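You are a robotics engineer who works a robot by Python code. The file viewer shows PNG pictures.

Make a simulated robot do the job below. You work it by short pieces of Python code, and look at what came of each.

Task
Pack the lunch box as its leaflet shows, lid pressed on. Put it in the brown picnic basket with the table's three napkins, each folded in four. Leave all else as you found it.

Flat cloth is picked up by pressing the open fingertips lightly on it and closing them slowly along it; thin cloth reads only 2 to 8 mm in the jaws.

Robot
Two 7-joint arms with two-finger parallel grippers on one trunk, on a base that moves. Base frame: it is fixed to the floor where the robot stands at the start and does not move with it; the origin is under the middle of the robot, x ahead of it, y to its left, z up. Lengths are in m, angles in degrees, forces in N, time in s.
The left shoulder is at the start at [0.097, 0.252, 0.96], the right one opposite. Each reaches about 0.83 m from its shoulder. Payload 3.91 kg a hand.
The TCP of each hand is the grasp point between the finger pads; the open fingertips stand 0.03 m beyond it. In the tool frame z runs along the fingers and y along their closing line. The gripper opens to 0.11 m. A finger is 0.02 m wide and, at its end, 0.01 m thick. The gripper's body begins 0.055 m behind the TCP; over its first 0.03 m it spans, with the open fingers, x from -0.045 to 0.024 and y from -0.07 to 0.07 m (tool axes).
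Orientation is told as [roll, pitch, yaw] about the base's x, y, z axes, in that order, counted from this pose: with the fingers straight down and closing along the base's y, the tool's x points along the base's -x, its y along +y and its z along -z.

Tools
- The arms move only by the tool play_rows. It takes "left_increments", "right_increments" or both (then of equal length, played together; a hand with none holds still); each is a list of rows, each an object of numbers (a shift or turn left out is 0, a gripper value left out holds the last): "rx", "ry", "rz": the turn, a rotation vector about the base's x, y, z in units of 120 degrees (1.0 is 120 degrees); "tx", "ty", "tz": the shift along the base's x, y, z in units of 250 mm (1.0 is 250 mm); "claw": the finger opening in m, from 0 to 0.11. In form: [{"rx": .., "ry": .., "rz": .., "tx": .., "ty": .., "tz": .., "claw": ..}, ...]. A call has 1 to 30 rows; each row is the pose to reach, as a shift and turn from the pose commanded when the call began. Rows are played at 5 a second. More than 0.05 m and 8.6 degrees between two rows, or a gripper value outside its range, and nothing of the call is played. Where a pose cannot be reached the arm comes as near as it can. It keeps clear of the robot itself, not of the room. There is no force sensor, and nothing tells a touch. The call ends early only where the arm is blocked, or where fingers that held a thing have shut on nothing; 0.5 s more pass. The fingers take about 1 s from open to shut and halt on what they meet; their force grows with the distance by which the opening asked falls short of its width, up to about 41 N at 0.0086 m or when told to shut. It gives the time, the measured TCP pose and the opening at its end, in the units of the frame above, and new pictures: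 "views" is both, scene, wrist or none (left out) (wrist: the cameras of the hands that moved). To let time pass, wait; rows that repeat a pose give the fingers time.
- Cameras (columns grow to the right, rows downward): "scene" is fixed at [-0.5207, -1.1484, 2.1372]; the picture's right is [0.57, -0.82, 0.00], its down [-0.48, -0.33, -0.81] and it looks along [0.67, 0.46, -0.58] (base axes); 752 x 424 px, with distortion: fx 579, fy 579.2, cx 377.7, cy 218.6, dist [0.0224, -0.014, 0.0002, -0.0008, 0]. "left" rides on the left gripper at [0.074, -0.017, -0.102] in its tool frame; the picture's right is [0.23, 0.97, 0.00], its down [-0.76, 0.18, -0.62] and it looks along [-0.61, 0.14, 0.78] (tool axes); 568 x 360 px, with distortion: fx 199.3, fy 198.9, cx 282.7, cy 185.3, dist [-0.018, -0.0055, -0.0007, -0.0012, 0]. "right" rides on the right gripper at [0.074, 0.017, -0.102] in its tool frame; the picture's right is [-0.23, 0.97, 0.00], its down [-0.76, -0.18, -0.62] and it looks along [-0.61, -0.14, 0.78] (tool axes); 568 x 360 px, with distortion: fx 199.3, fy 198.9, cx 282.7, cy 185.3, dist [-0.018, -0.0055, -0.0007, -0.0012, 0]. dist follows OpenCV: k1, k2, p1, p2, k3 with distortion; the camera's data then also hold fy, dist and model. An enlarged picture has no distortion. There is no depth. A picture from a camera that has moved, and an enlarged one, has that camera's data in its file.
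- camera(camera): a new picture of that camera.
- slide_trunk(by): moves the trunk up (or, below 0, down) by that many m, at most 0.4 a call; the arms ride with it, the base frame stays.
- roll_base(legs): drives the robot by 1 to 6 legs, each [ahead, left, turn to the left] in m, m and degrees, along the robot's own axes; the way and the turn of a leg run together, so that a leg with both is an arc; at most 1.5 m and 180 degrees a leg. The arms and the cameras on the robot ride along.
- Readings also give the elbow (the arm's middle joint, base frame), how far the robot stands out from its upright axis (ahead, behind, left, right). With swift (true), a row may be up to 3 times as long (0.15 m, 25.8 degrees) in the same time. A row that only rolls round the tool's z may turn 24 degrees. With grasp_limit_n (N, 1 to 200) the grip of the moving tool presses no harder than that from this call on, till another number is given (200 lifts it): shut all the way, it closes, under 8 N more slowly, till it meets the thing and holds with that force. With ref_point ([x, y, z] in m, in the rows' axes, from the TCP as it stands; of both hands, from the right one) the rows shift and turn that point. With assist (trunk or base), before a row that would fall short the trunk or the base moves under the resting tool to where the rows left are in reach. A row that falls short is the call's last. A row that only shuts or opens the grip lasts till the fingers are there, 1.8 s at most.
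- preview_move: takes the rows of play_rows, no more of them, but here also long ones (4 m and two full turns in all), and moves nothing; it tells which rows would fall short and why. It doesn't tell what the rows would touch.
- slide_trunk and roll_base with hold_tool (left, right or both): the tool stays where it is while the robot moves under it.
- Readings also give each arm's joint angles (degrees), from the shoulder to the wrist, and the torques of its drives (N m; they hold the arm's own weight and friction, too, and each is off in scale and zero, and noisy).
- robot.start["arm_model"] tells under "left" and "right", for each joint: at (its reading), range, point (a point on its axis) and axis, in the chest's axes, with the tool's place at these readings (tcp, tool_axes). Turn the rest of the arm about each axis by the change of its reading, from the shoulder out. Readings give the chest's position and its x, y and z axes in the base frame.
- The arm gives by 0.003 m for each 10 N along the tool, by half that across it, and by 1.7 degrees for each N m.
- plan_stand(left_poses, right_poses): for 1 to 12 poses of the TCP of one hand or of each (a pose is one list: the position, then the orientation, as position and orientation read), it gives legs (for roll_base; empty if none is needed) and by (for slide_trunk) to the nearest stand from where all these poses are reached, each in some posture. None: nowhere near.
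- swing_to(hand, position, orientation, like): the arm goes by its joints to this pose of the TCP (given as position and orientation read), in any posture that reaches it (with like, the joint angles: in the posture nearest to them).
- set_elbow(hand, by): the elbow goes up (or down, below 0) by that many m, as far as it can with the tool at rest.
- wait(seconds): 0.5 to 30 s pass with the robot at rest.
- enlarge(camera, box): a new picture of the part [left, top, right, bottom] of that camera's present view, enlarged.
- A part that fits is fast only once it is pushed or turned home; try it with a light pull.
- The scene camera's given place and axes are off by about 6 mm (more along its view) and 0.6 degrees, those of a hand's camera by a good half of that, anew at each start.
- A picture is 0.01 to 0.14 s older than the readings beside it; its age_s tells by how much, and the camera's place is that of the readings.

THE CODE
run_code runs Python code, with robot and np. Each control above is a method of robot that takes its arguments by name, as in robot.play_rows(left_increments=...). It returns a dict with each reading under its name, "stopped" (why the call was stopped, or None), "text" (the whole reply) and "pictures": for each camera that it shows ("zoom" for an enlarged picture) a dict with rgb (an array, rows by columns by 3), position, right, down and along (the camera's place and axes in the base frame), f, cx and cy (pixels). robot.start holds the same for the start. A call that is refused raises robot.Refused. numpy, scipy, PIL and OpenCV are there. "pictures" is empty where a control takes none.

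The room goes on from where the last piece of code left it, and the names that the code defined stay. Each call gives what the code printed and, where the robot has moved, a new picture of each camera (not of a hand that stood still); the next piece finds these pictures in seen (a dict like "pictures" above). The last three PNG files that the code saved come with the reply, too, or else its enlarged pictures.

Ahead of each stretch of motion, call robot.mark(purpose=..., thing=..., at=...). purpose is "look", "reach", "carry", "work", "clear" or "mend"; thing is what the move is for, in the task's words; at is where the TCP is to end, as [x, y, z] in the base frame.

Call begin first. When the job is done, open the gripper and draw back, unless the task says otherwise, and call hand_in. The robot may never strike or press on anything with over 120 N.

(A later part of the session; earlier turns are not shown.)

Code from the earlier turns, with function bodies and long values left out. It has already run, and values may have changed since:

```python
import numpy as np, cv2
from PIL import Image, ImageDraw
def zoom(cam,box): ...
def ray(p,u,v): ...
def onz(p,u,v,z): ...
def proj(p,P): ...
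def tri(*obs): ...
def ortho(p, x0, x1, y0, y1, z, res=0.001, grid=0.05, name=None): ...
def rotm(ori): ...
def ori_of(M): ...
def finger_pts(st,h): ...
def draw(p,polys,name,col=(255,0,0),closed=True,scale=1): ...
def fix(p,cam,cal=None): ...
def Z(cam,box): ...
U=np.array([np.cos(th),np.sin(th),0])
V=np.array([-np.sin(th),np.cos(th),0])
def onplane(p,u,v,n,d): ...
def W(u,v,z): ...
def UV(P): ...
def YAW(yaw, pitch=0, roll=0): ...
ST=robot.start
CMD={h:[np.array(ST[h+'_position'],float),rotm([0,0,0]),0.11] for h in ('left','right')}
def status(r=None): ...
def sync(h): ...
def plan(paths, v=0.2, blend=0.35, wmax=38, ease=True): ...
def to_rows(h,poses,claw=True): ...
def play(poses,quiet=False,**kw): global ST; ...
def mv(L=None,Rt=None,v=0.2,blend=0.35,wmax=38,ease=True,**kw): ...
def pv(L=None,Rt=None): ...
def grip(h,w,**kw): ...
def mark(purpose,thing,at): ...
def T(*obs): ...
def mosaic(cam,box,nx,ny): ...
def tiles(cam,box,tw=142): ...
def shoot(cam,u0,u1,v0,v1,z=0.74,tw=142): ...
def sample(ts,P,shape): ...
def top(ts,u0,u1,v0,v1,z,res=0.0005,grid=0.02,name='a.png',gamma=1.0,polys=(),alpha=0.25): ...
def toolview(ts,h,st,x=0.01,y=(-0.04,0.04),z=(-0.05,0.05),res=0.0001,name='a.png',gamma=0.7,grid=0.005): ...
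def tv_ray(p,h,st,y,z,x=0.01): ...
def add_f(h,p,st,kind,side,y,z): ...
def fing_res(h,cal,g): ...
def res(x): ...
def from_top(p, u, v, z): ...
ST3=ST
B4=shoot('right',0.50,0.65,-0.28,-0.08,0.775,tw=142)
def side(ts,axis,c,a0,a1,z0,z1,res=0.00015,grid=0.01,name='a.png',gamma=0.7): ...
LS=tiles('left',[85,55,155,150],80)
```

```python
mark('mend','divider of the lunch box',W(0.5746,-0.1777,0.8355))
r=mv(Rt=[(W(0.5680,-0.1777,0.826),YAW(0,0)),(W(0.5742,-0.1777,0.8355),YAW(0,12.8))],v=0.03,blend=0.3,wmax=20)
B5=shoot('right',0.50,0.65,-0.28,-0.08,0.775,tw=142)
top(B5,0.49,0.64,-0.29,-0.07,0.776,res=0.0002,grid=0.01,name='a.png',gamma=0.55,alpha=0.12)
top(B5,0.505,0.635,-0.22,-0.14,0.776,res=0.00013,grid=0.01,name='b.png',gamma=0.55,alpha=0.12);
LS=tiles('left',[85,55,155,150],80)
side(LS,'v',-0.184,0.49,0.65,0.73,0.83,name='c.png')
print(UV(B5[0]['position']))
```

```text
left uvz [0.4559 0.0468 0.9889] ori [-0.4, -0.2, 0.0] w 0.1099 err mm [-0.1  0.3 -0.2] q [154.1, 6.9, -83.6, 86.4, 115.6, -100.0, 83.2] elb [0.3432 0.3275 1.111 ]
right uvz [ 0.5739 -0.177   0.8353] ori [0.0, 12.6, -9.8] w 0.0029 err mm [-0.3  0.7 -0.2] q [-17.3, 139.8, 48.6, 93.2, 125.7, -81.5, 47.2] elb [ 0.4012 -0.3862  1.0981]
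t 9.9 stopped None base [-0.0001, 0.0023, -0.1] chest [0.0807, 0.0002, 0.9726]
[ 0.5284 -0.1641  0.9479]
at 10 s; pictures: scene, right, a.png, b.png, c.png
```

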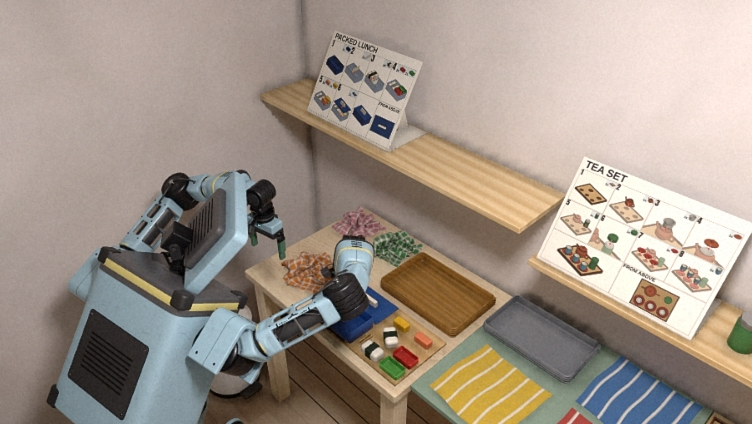

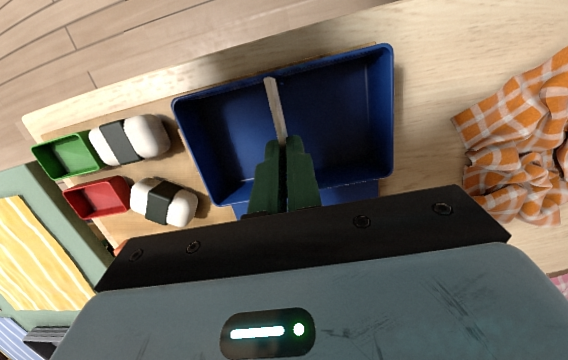

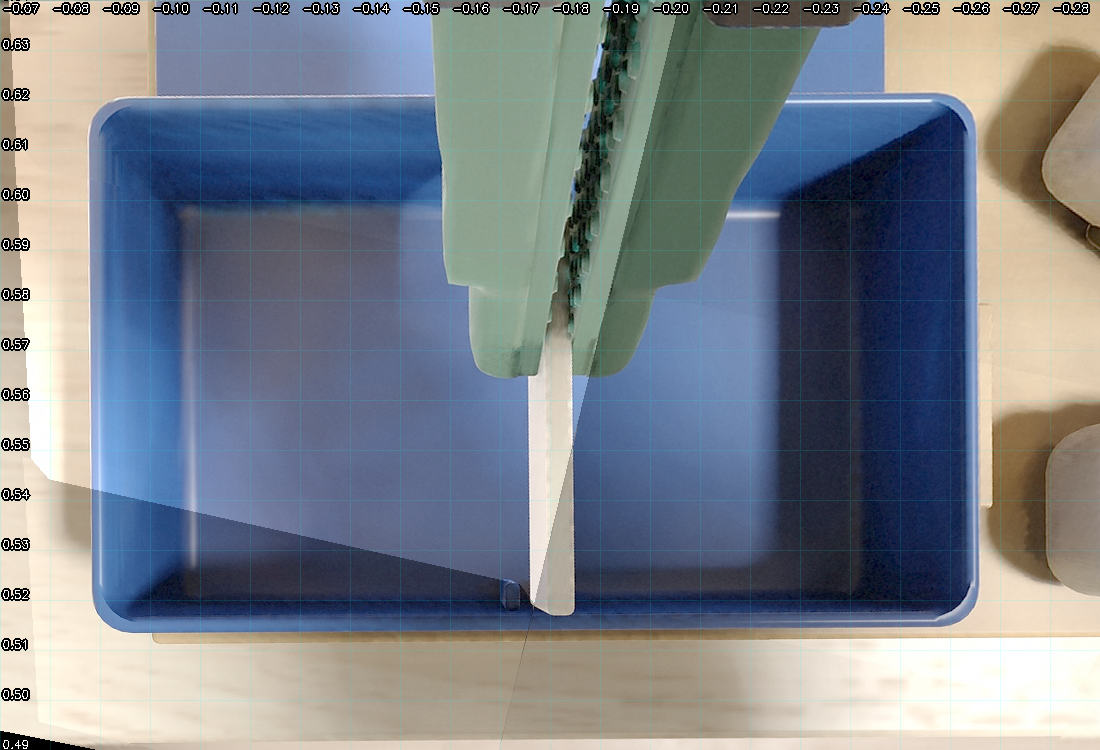

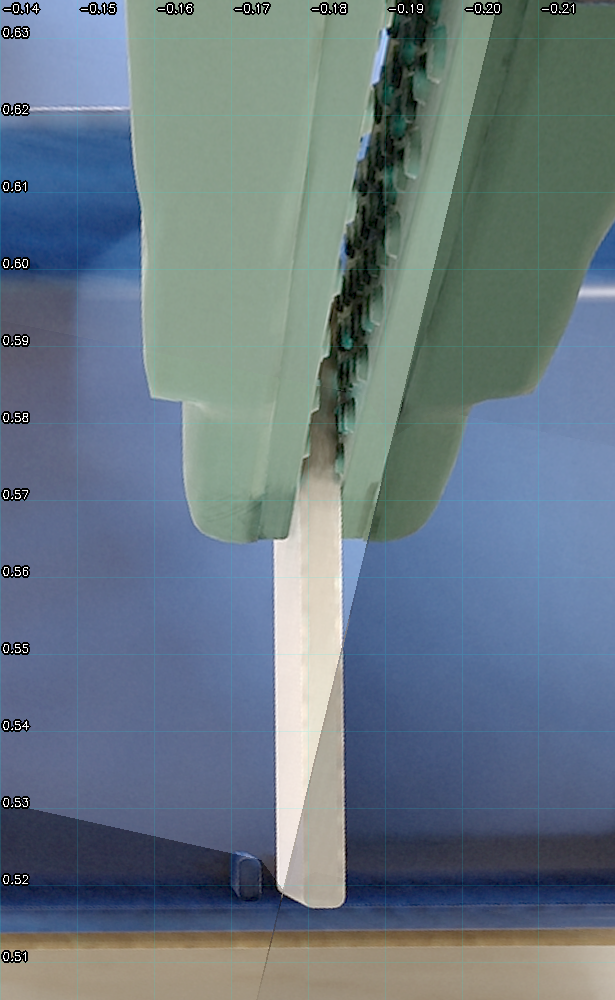

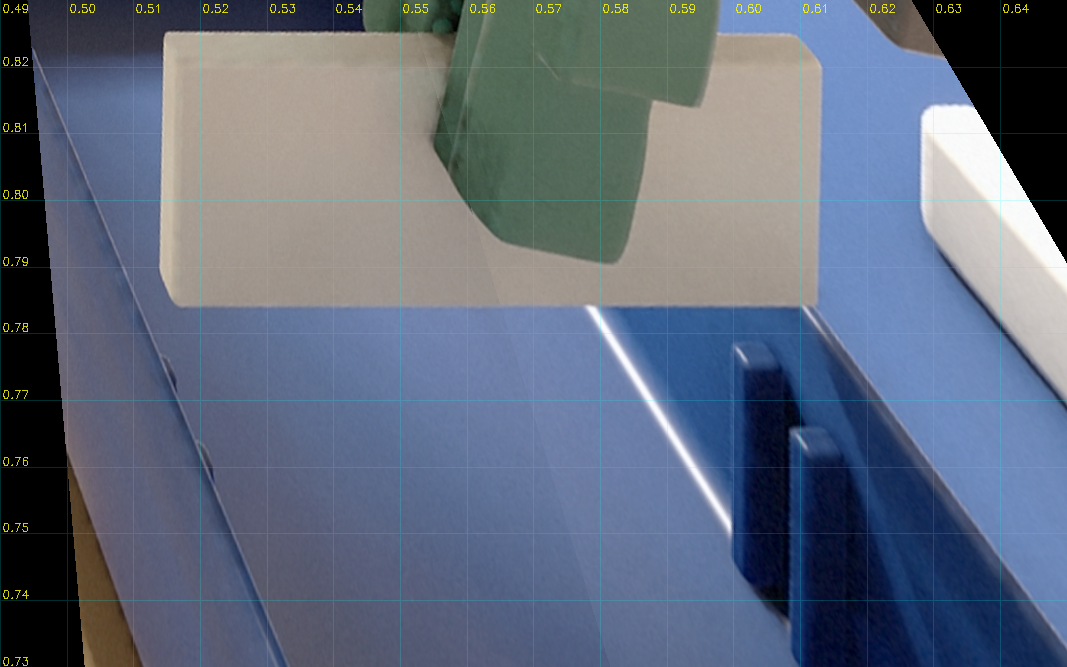

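```python
mark('carry','divider of the lunch box',W(0.5729,-0.177,0.788))
r=mv(Rt=[(W(0.5729,-0.1770,0.8335),),(W(0.5729,-0.1770,0.818),)],v=[0.015,0.03],blend=0.2)
LS=tiles('left',[85,55,155,150],80)
side(LS,'v',-0.184,0.49,0.65,0.73,0.83,name='c.png')
B6=shoot('right',0.50,0.65,-0.22,-0.14,0.775,tw=142)
top(B6,0.505,0.635,-0.22,-0.14,0.767,res=0.00013,grid=0.01,name='b.png',gamma=0.55,alpha=0.12);
print(ST['right_joint torques'])
```

```text
left uvz [0.4559 0.0468 0.989 ] ori [-0.4, -0.2, 0.0] w 0.1099 err mm [-0.1  0.3 -0.1] q [154.1, 6.9, -83.6, 86.3, 115.6, -100.0, 83.2] elb [0.3432 0.3275 1.111 ]
right uvz [ 0.5727 -0.1772  0.8178] ori [0.0, 12.5, -9.9] w 0.0029 err mm [-0.2 -0.2 -0.2] q [-18.7, 139.7, 47.8, 94.1, 124.6, -79.3, 47.5] elb [ 0.4041 -0.3857  1.0909]
t 11.2 stopped None base [-0.0001, 0.0023, -0.1] chest [0.0807, 0.0001, 0.9726]
[18.7, 3.05, 7.18, -3.37, 0.19, -0.1, 0.13]
at 11 s; pictures: scene, right, c.png, b.png
```

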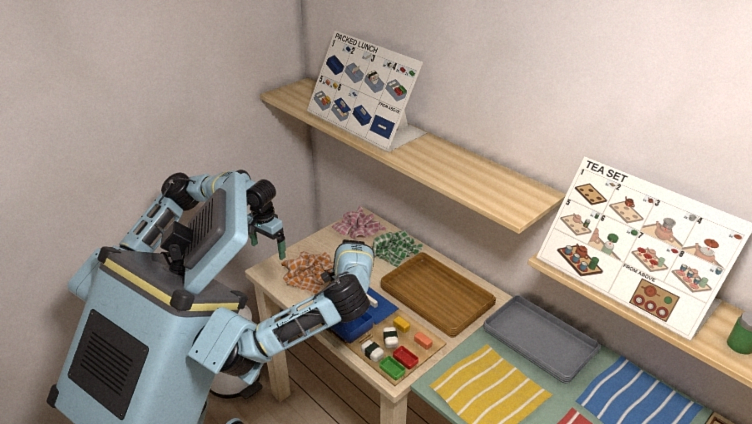

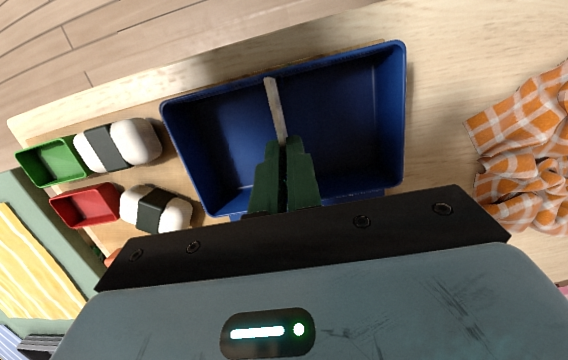

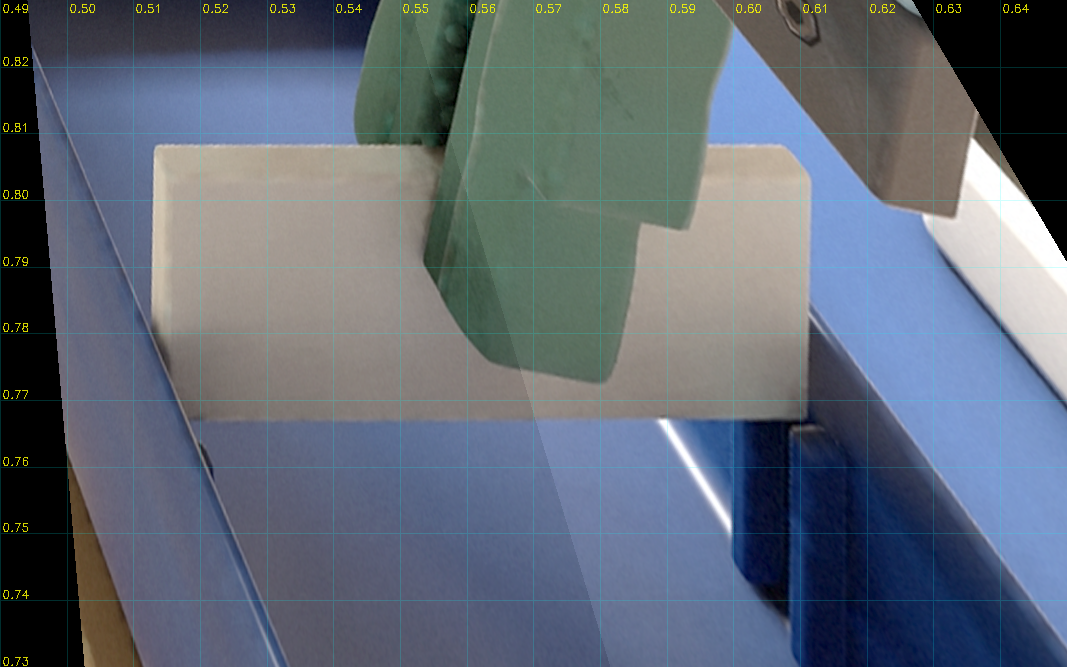

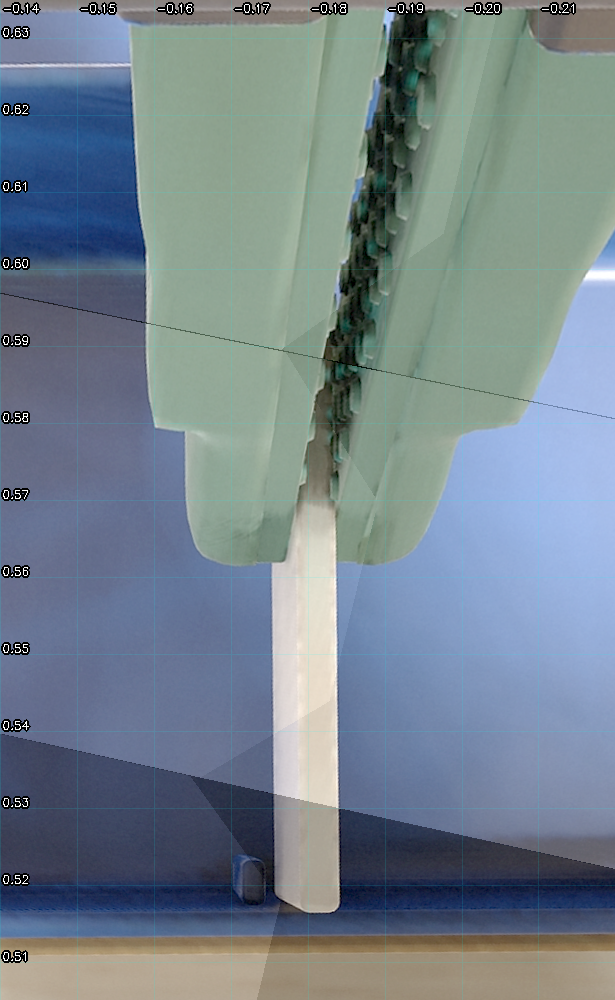

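```python
def err(h): return (UV(ST[h+'_position'])-UV(CMD[h][0]))*1000
r=mv(Rt=[(W(0.5729,-0.1767,0.810),)],v=0.025,ease=False,quiet=True); print(err('right'),ST['right_orientation'],ST['right_joint torques'])
if err('right')[2]<1.2:
    r=mv(Rt=[(W(0.5729,-0.1767,0.783),)],v=0.04); print(ST['right_joint torques'])
LS=tiles('left',[85,55,155,150],80)
side(LS,'v',-0.184,0.49,0.65,0.71,0.81,name='c.png')
B6=shoot('right',0.50,0.65,-0.28,-0.08,0.775,tw=142)
top(B6,0.49,0.64,-0.29,-0.07,0.776,res=0.0002,grid=0.01,name='a.png',gamma=0.55,alpha=0.12);
```

```text
[ 0.399  -0.0326 -0.4   ] [0.0, 12.5, -9.9] [18.71, 3.57, 7.29, -3.56, 0.17, -0.04, 0.11]
left uvz [0.4554 0.0467 0.9892] ori [-0.4, -0.2, 0.0] w 0.1099 err mm [-0.5  0.2  0.1] q [154.1, 6.9, -83.6, 86.4, 115.6, -100.0, 83.2] elb [0.3432 0.3275 1.111 ]
right uvz [ 0.5737 -0.1765  0.7852] ori [0.0, 12.6, -10.0] w 0.0029 err mm [0.8 0.2 2.2] q [-22.0, 140.2, 46.7, 94.2, 123.0, -75.6, 47.6] elb [ 0.4124 -0.3821  1.0782]
t 13.4 stopped None base [-0.0001, 0.0023, -0.1] chest [0.0802, 0.0002, 0.9727]
[16.47, 3.56, 5.91, -3.0, 0.17, 0.17, 0.11]
at 13 s; pictures: scene, right, c.png, a.png
```

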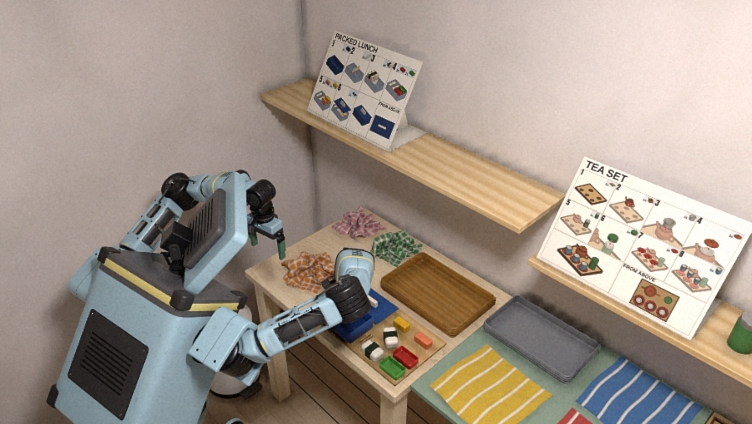

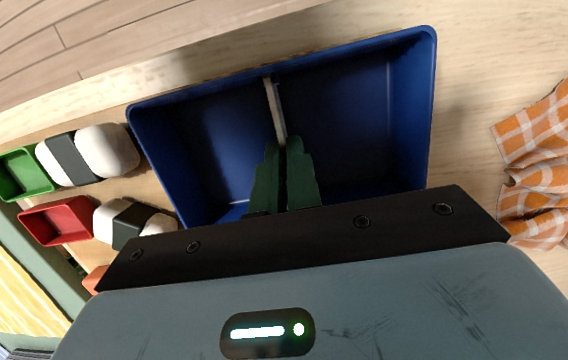

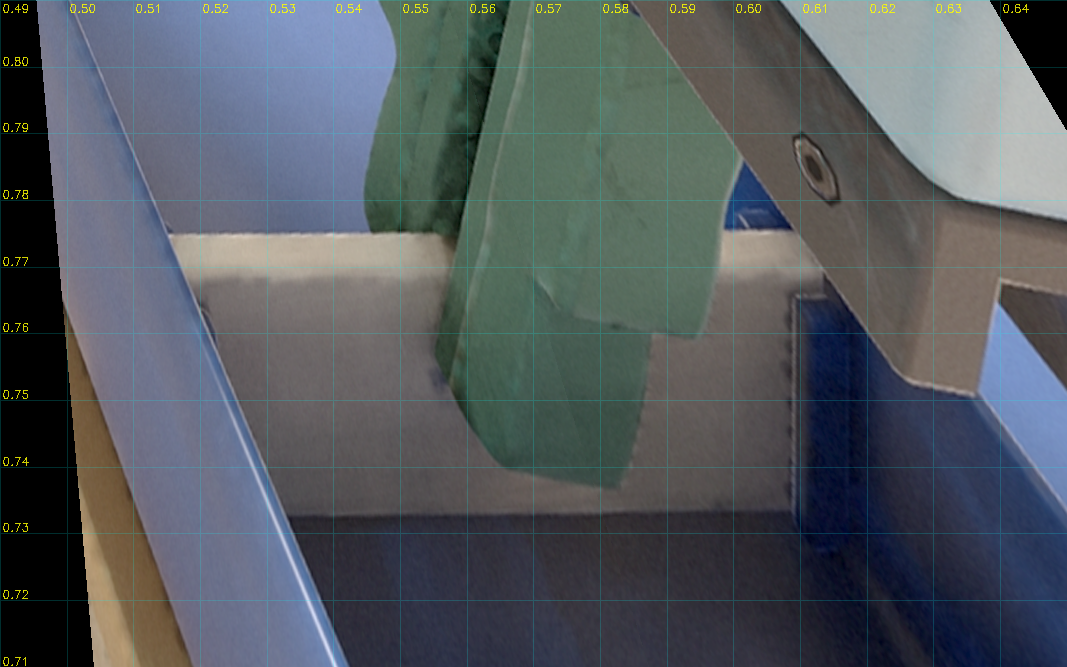

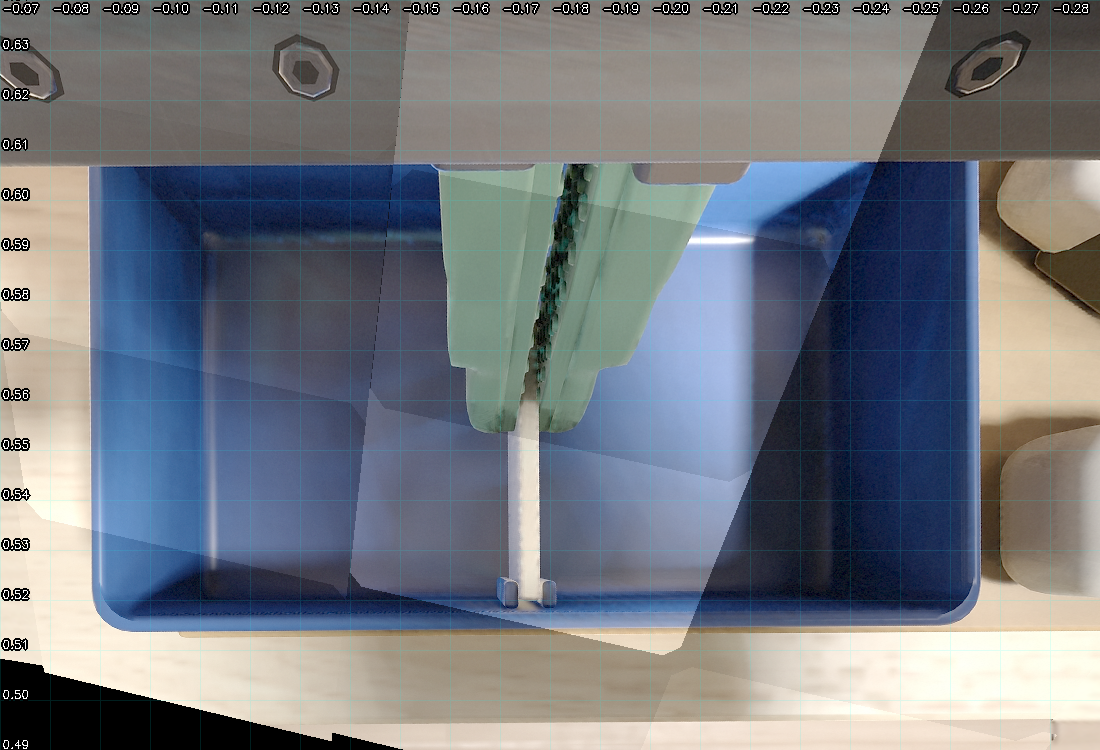

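```python
mark('clear','divider of the lunch box',W(0.578,-0.177,0.82))
r=mv(Rt=[(W(0.5729,-0.1767,0.785),None,0.016)],ease=False,quiet=True)
print(ST['right_grip_width'])
mark('reach','rice roll',W(0.623,-0.347,0.779))
r=mv(Rt=[(W(0.580,-0.177,0.825),YAW(0,10),0.03),(W(0.623,-0.347,0.835),YAW(52),0.058),(W(0.623,-0.347,0.815),)],v=[0.12,0.2,0.1])
C1=shoot('right',0.56,0.69,-0.41,-0.28,0.755,tw=142)
top(C1,0.56,0.69,-0.41,-0.28,0.759,res=0.00016,grid=0.01,name='a.png',alpha=0.15);
```

```text
0.0159
left uvz [0.4558 0.0468 0.989 ] ori [-0.4, -0.2, 0.0] w 0.1099 err mm [-0.2  0.3 -0.1] q [154.2, 6.9, -83.6, 86.3, 115.7, -100.1, 83.2] elb [0.3434 0.3276 1.1101]
right uvz [ 0.6234 -0.3471  0.8149] ori [0.1, 0.2, 42.0] w 0.0589 err mm [ 0.4 -0.1 -0.1] q [-16.7, 120.0, 47.3, 88.4, 107.5, -80.1, -21.6] elb [ 0.3479 -0.4758  1.0501]
t 16.8 stopped None base [-0.0001, 0.0023, -0.1] chest [0.0808, 0.0002, 0.9721]
at 17 s; pictures: scene, right, a.png
```

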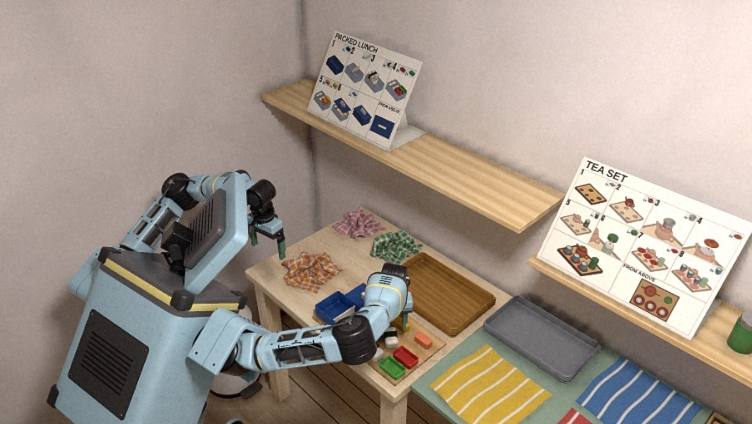

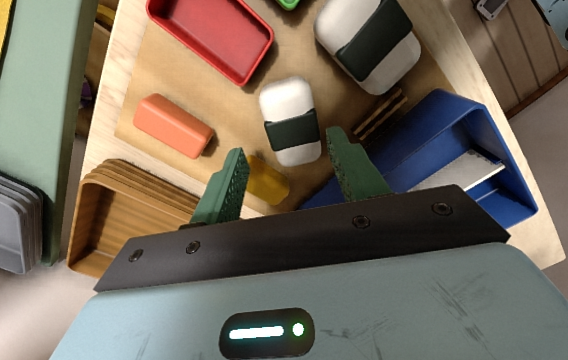

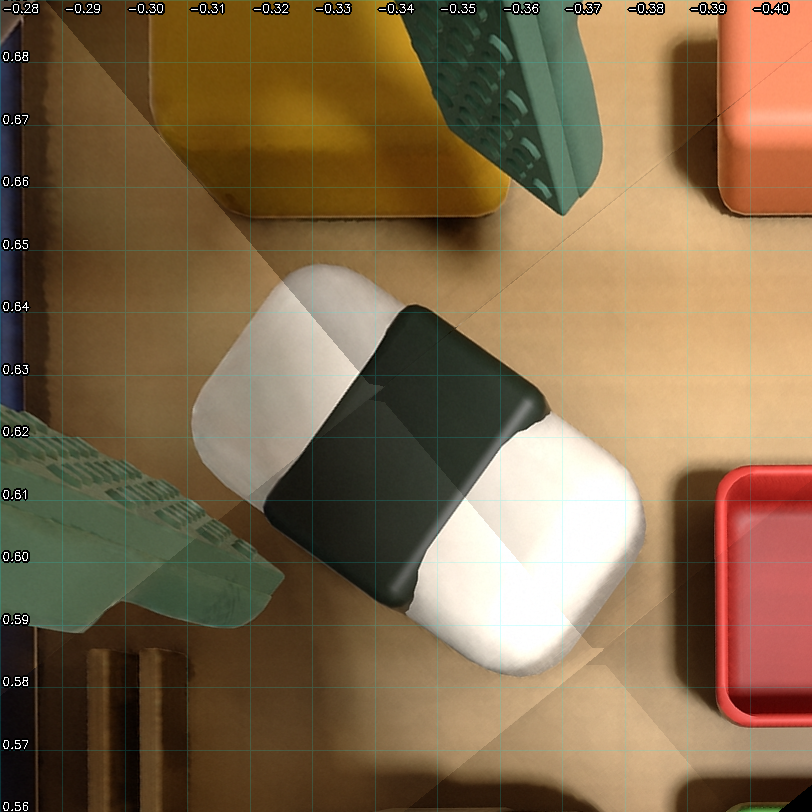

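```python
mark('reach','rice roll',W(0.6174,-0.345,0.779))
r=mv(Rt=[(W(0.6174,-0.345,0.797),YAW(54),0.054),(W(0.6174,-0.345,0.779),)],v=0.07,quiet=True)
r=grip('right',0.0,grasp_limit_n=5,quiet=True); print(ST['right_grip_width'],err('right'))
mark('carry','rice roll',W(0.575,-0.131,0.787))
r=mv(Rt=[(W(0.6174,-0.345,0.80),),(W(0.612,-0.335,0.85),),(W(0.572,-0.131,0.85),YAW(90,0,20)),(W(0.572,-0.131,0.838),)],v=[0.08,0.15,0.18,0.08],blend=0.3)
print(UV(CMD['right'][1].T))
C2=shoot('right',0.50,0.64,-0.27,-0.08,0.775,tw=142)
top(C2,0.49,0.64,-0.29,-0.07,0.776,res=0.0002,grid=0.01,name='a.png',gamma=0.6,alpha=0.12);print(UV(C2[0]['position']))
a=Z('left',[70,30,220,170])
```

```text
0.0418 [ 0.0112 -0.131  -0.3   ]
left uvz [0.4558 0.0466 0.989 ] ori [-0.4, -0.2, 0.0] w 0.1099 err mm [-0.1  0.1 -0.1] q [154.3, 6.9, -83.5, 86.2, 115.7, -100.1, 83.2] elb [0.3434 0.3266 1.1103]
right uvz [ 0.5725 -0.1306  0.8382] ori [20.2, 0.0, 80.2] w 0.0418 err mm [0.5 0.4 0.2] q [-26.6, 144.9, 60.0, 85.0, 128.1, -90.8, -39.7] elb [ 0.431  -0.3525  1.069 ]
t 22.4 stopped None base [-0.0001, 0.0023, -0.1] chest [0.0809, 0.0002, 0.9716]
[[-0.     -1.      0.    ]
 [-0.9397  0.      0.342 ]
 [-0.342   0.     -0.9397]]
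[ 0.5946 -0.2013  0.9366]
at 22 s; pictures: scene, right, a.png
```

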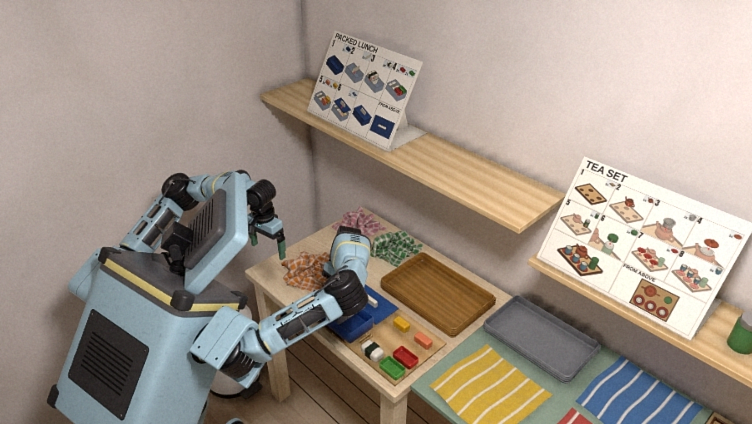

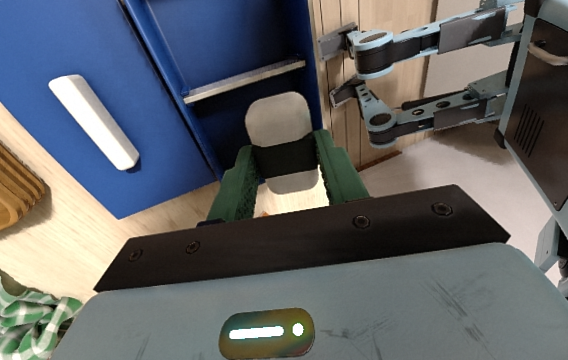

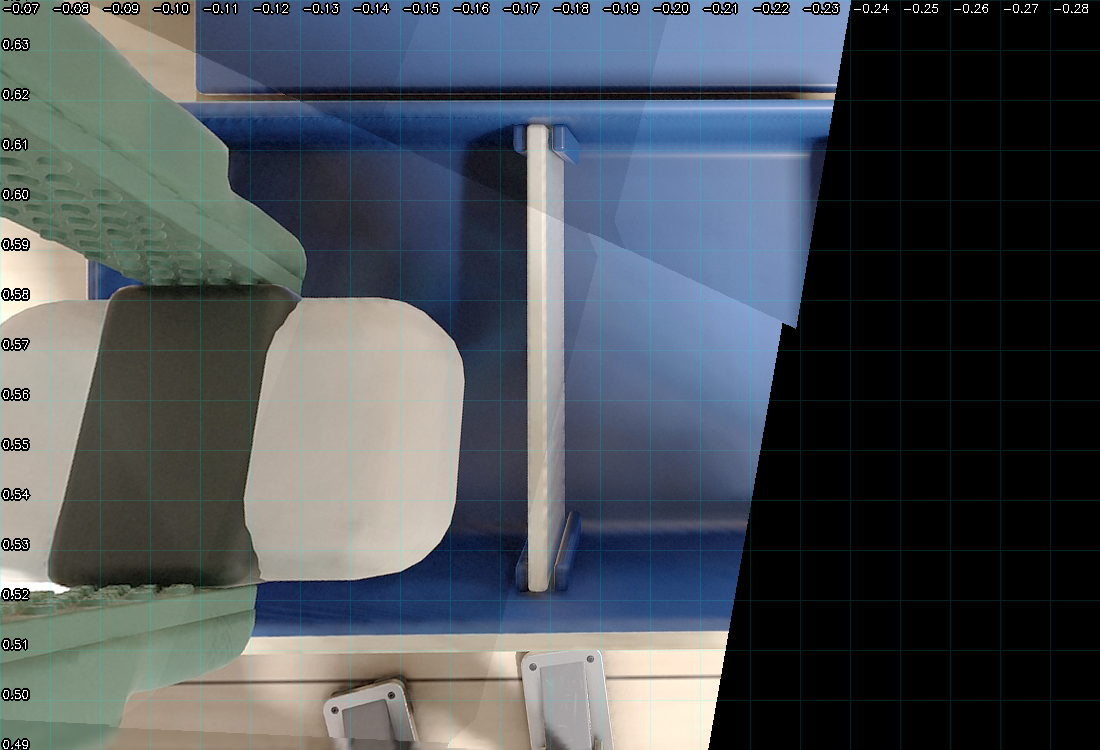

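```python
mark('carry','rice roll',W(0.5595,-0.131,0.787))
r=mv(Rt=[(W(0.5598,-0.131,0.812),),(W(0.5595,-0.131,0.7868),)],v=[0.07,0.04],quiet=True); print(err('right'),ST['right_grip_width'])
mark('clear','rice roll',W(0.575,-0.131,0.83))
r=grip('right',0.047,quiet=True); print(ST['right_grip_width'])
r=mv(Rt=[(W(0.5635,-0.131,0.80),),(W(0.572,-0.133,0.825),YAW(90,0,16),0.054)],v=[0.03,0.1],quiet=True)
C3=shoot('right',0.50,0.64,-0.27,-0.08,0.775,tw=142)
top(C3,0.49,0.64,-0.29,-0.07,0.762,res=0.0002,grid=0.01,name='a.png',gamma=0.6,alpha=0.12);print(UV(C3[0]['position']))
```

```text
[ 0.7135 -0.3149  0.    ] 0.0418
0.0467
[ 0.5875 -0.2037  0.9247]
at 26 s; pictures: scene, right, a.png
```

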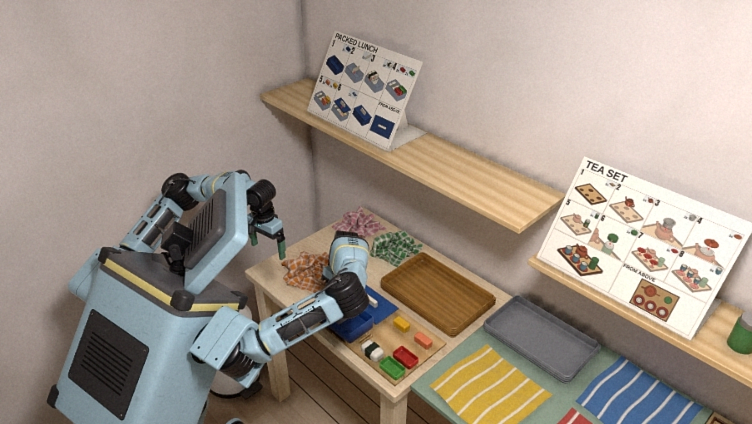

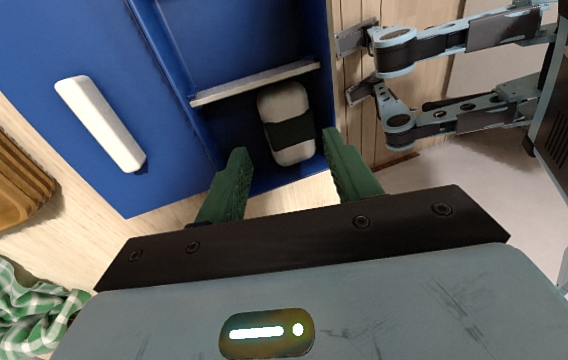

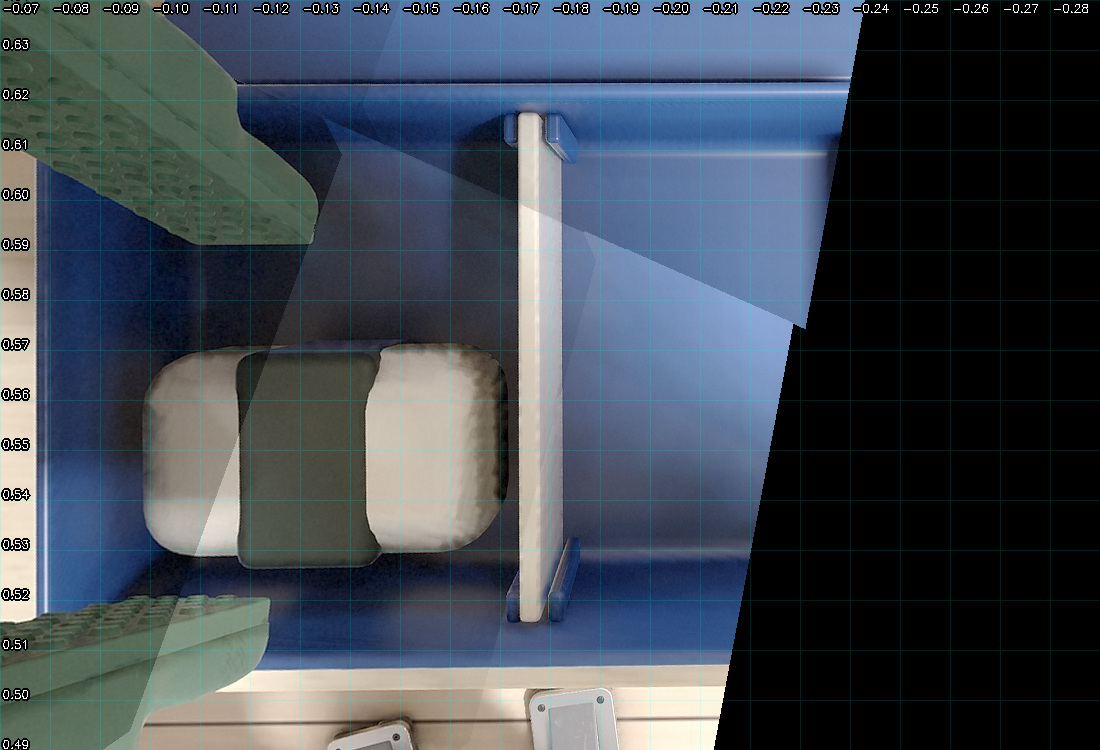

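```python
mark('reach','rice roll',W(0.538,-0.3455,0.781))
r=mv(Rt=[(W(0.56,-0.20,0.835),YAW(90,0,10)),(W(0.538,-0.3455,0.83),YAW(90)),(W(0.538,-0.3455,0.805),)],v=[0.2,0.2,0.1])
C4=shoot('right',0.49,0.59,-0.40,-0.29,0.755,tw=142)
top(C4,0.49,0.59,-0.40,-0.29,0.759,res=0.00016,grid=0.01,name='a.png',alpha=0.15);print(UV(C4[0]['position']))
```

```text
left uvz [0.456  0.0468 0.989 ] ori [-0.4, -0.2, 0.0] w 0.1099 err mm [ 0.   0.3 -0.1] q [154.2, 6.9, -83.5, 86.3, 115.7, -100.1, 83.2] elb [0.3433 0.3276 1.1099]
right uvz [ 0.5383 -0.3451  0.8051] ori [0.0, 0.1, 80.1] w 0.0536 err mm [0.3 0.4 0.1] q [-12.5, 105.1, 50.3, 110.1, 98.4, -85.7, -48.7] elb [ 0.2885 -0.5248  1.0139]
t 27.9 stopped None base [-0.0001, 0.0023, -0.1] chest [0.0809, 0.0002, 0.9719]
[ 0.5249 -0.4159  0.9048]
at 28 s; pictures: scene, right, a.png
```

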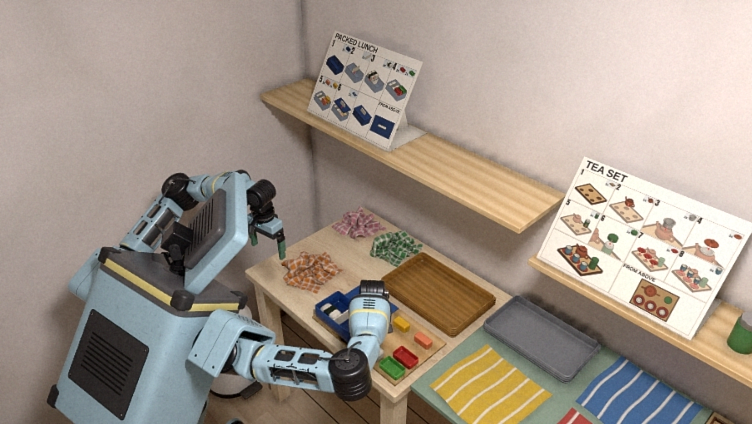

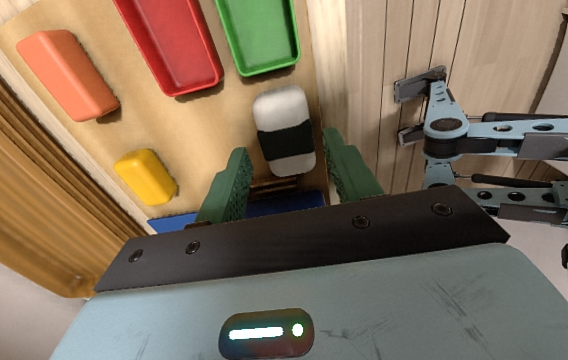

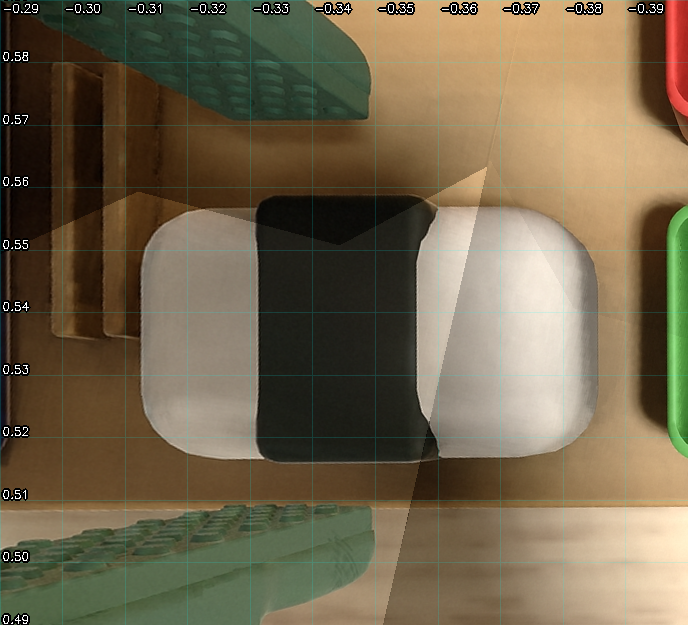

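```python
r=mv(Rt=[(W(0.5371,-0.3449,0.781),)],v=0.07,quiet=True)
r=grip('right',0.0,grasp_limit_n=5,quiet=True); print(ST['right_grip_width'],err('right'))
mark('carry','rice roll',W(0.581,-0.131,0.793))
r=mv(Rt=[(W(0.5371,-0.3449,0.80),),(W(0.54,-0.335,0.848),),(W(0.5928,-0.131,0.848),),(W(0.5928,-0.131,0.833),)],v=[0.08,0.15,0.18,0.08],blend=0.3)
C5=shoot('right',0.50,0.64,-0.22,-0.06,0.775,tw=142)
top(C5,0.49,0.64,-0.24,-0.05,0.776,res=0.0002,grid=0.01,name='a.png',gamma=0.6,alpha=0.12);print(UV(C5[0]['position']))
top(C5,0.49,0.64,-0.24,-0.05,0.762,res=0.0002,grid=0.01,name='b.png',gamma=0.6,alpha=0.12);
```

```text
0.0418 [ 0.289   0.3826 -0.6   ]
left uvz [0.4558 0.0466 0.989 ] ori [-0.4, -0.2, 0.0] w 0.1099 err mm [-0.1  0.1 -0.1] q [154.2, 6.9, -83.5, 86.3, 115.7, -100.1, 83.2] elb [0.3434 0.3265 1.11  ]
right uvz [ 0.5932 -0.1304  0.8327] ori [0.0, -0.1, 80.2] w 0.0418 err mm [ 0.4  0.6 -0.3] q [-22.7, 140.8, 59.4, 97.0, 111.4, -77.0, -30.9] elb [ 0.4146 -0.3758  1.0811]
t 33.2 stopped None base [-0.0001, 0.0023, -0.1] chest [0.0809, 0.0001, 0.9718]
[ 0.5801 -0.2013  0.9324]
at 33 s; pictures: scene, right, a.png, b.png
```

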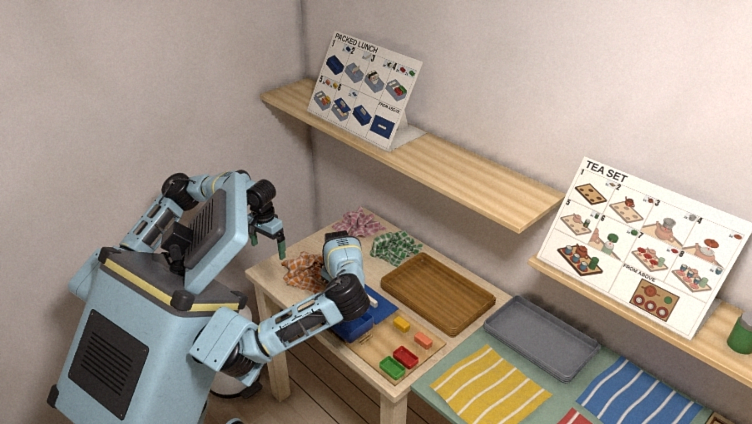

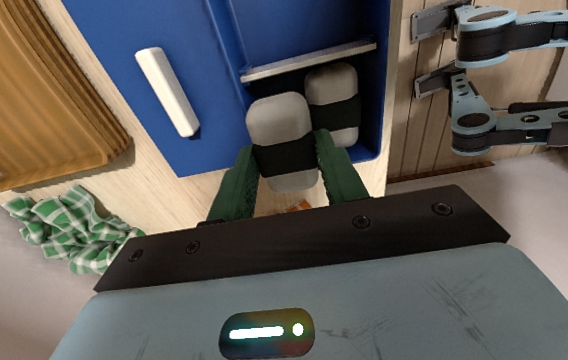

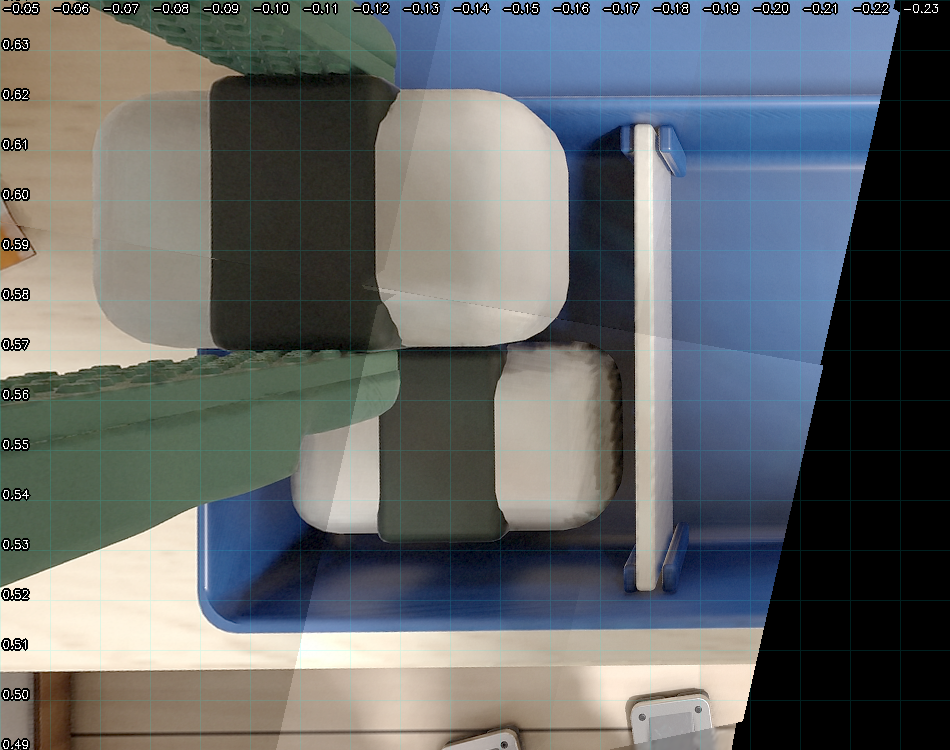

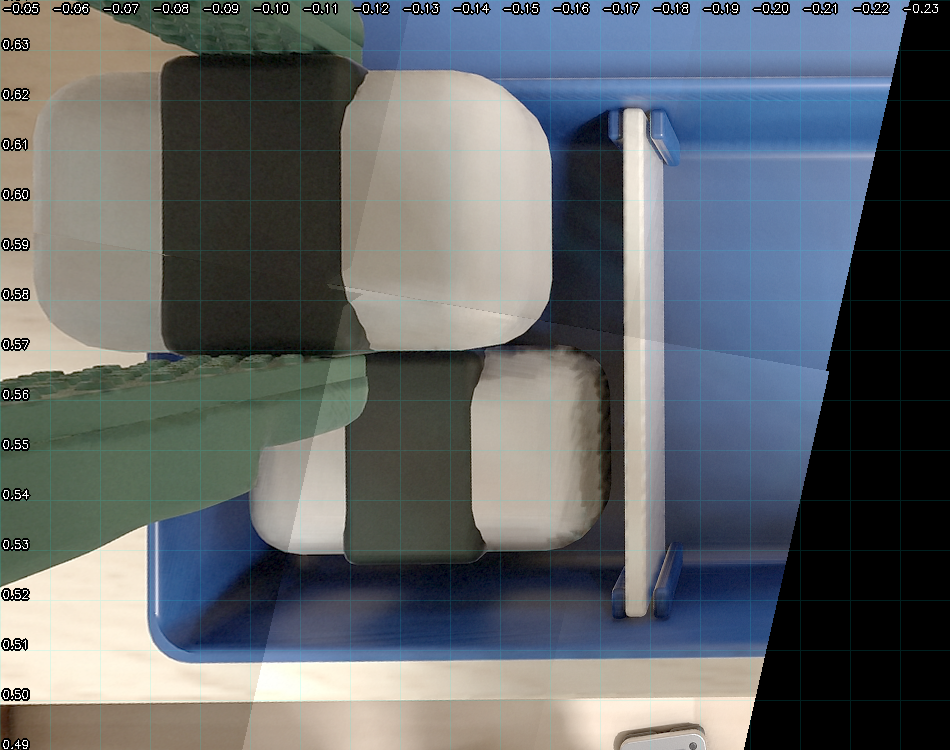

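```python
r=mv(Rt=[(W(0.5930,-0.132,0.8085),),(W(0.5822,-0.132,0.8085),),(W(0.5822,-0.132,0.794),)],v=[0.05,0.02,0.03],blend=0.12)
C6=shoot('right',0.50,0.64,-0.22,-0.06,0.775,tw=142)
top(C6,0.49,0.64,-0.24,-0.05,0.762,res=0.0002,grid=0.01,name='b.png',gamma=0.6,alpha=0.12);
```

```text
left uvz [0.4557 0.0466 0.9891] ori [-0.4, -0.2, 0.0] w 0.1099 err mm [-0.2  0.2  0. ] q [154.2, 6.9, -83.5, 86.3, 115.7, -100.1, 83.2] elb [0.3434 0.3265 1.11  ]
right uvz [ 0.5824 -0.1322  0.7954] ori [0.0, 0.0, 80.2] w 0.0418 err mm [ 0.2 -0.2  1.4] q [-25.0, 140.0, 57.1, 100.6, 108.2, -72.6, -28.3] elb [ 0.4183 -0.3792  1.0679]
t 35.2 stopped None base [-0.0001, 0.0023, -0.1] chest [0.0807, 0.0002, 0.9719]
at 35 s; pictures: scene, right, b.png
```

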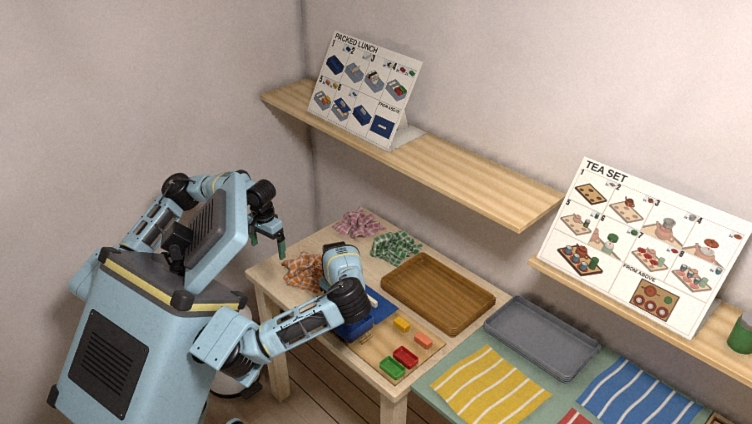

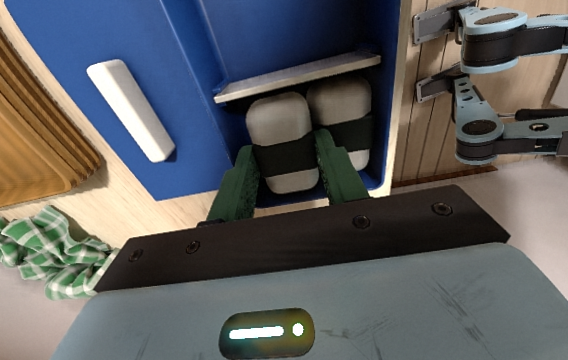

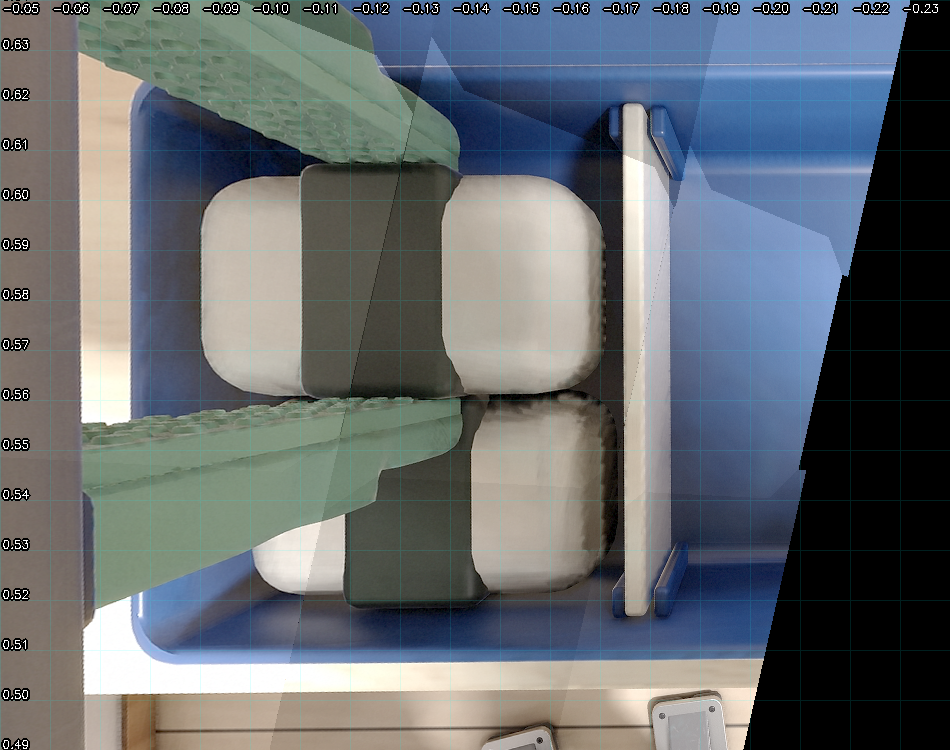

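```python
mark('clear','rice roll',W(0.5825,-0.132,0.83))
r=mv(Rt=[(W(0.5826,-0.132,0.7965),None,0.0465)],ease=False,quiet=True); print(ST['right_grip_width'],err('right'))
r=mv(Rt=[(W(0.5826,-0.132,0.825),)],v=0.08,quiet=True)
C6=shoot('right',0.50,0.64,-0.22,-0.06,0.775,tw=190)
top(C6,0.49,0.64,-0.24,-0.05,0.762,res=0.0003,grid=0.01,name='b.png',gamma=0.6,alpha=0.12);
mark('reach','red cup',W(0.596,-0.432,0.769))
r=mv(Rt=[(W(0.596,-0.432,0.825),None,0.013),(W(0.596,-0.432,0.805),)],v=[0.22,0.1])
C7=shoot('right',0.50,0.72,-0.48,-0.38,0.75,tw=142)
top(C7,0.50,0.72,-0.49,-0.37,0.752,res=0.00025,grid=0.01,name='a.png',alpha=0.15);print(UV(C7[0]['position']))
```

```text
0.0467 [-0.1189 -0.0595 -0.2   ]
left uvz [0.4559 0.0467 0.989 ] ori [-0.4, -0.2, 0.0] w 0.1099 err mm [-0.   0.2 -0.1] q [154.1, 6.9, -83.6, 86.3, 115.7, -100.1, 83.2] elb [0.3435 0.3277 1.111 ]
right uvz [ 0.596  -0.4321  0.8049] ori [0.1, 0.0, 80.2] w 0.0157 err mm [-0.  -0.1 -0.1] q [-15.1, 107.7, 48.6, 88.4, 100.8, -84.8, -68.6] elb [ 0.3005 -0.5178  1.0181]
t 39.4 stopped None base [-0.0001, 0.0023, -0.1] chest [0.0807, 0.0002, 0.9724]
[ 0.5832 -0.5029  0.9046]
at 39 s; pictures: scene, right, b.png, a.png
```

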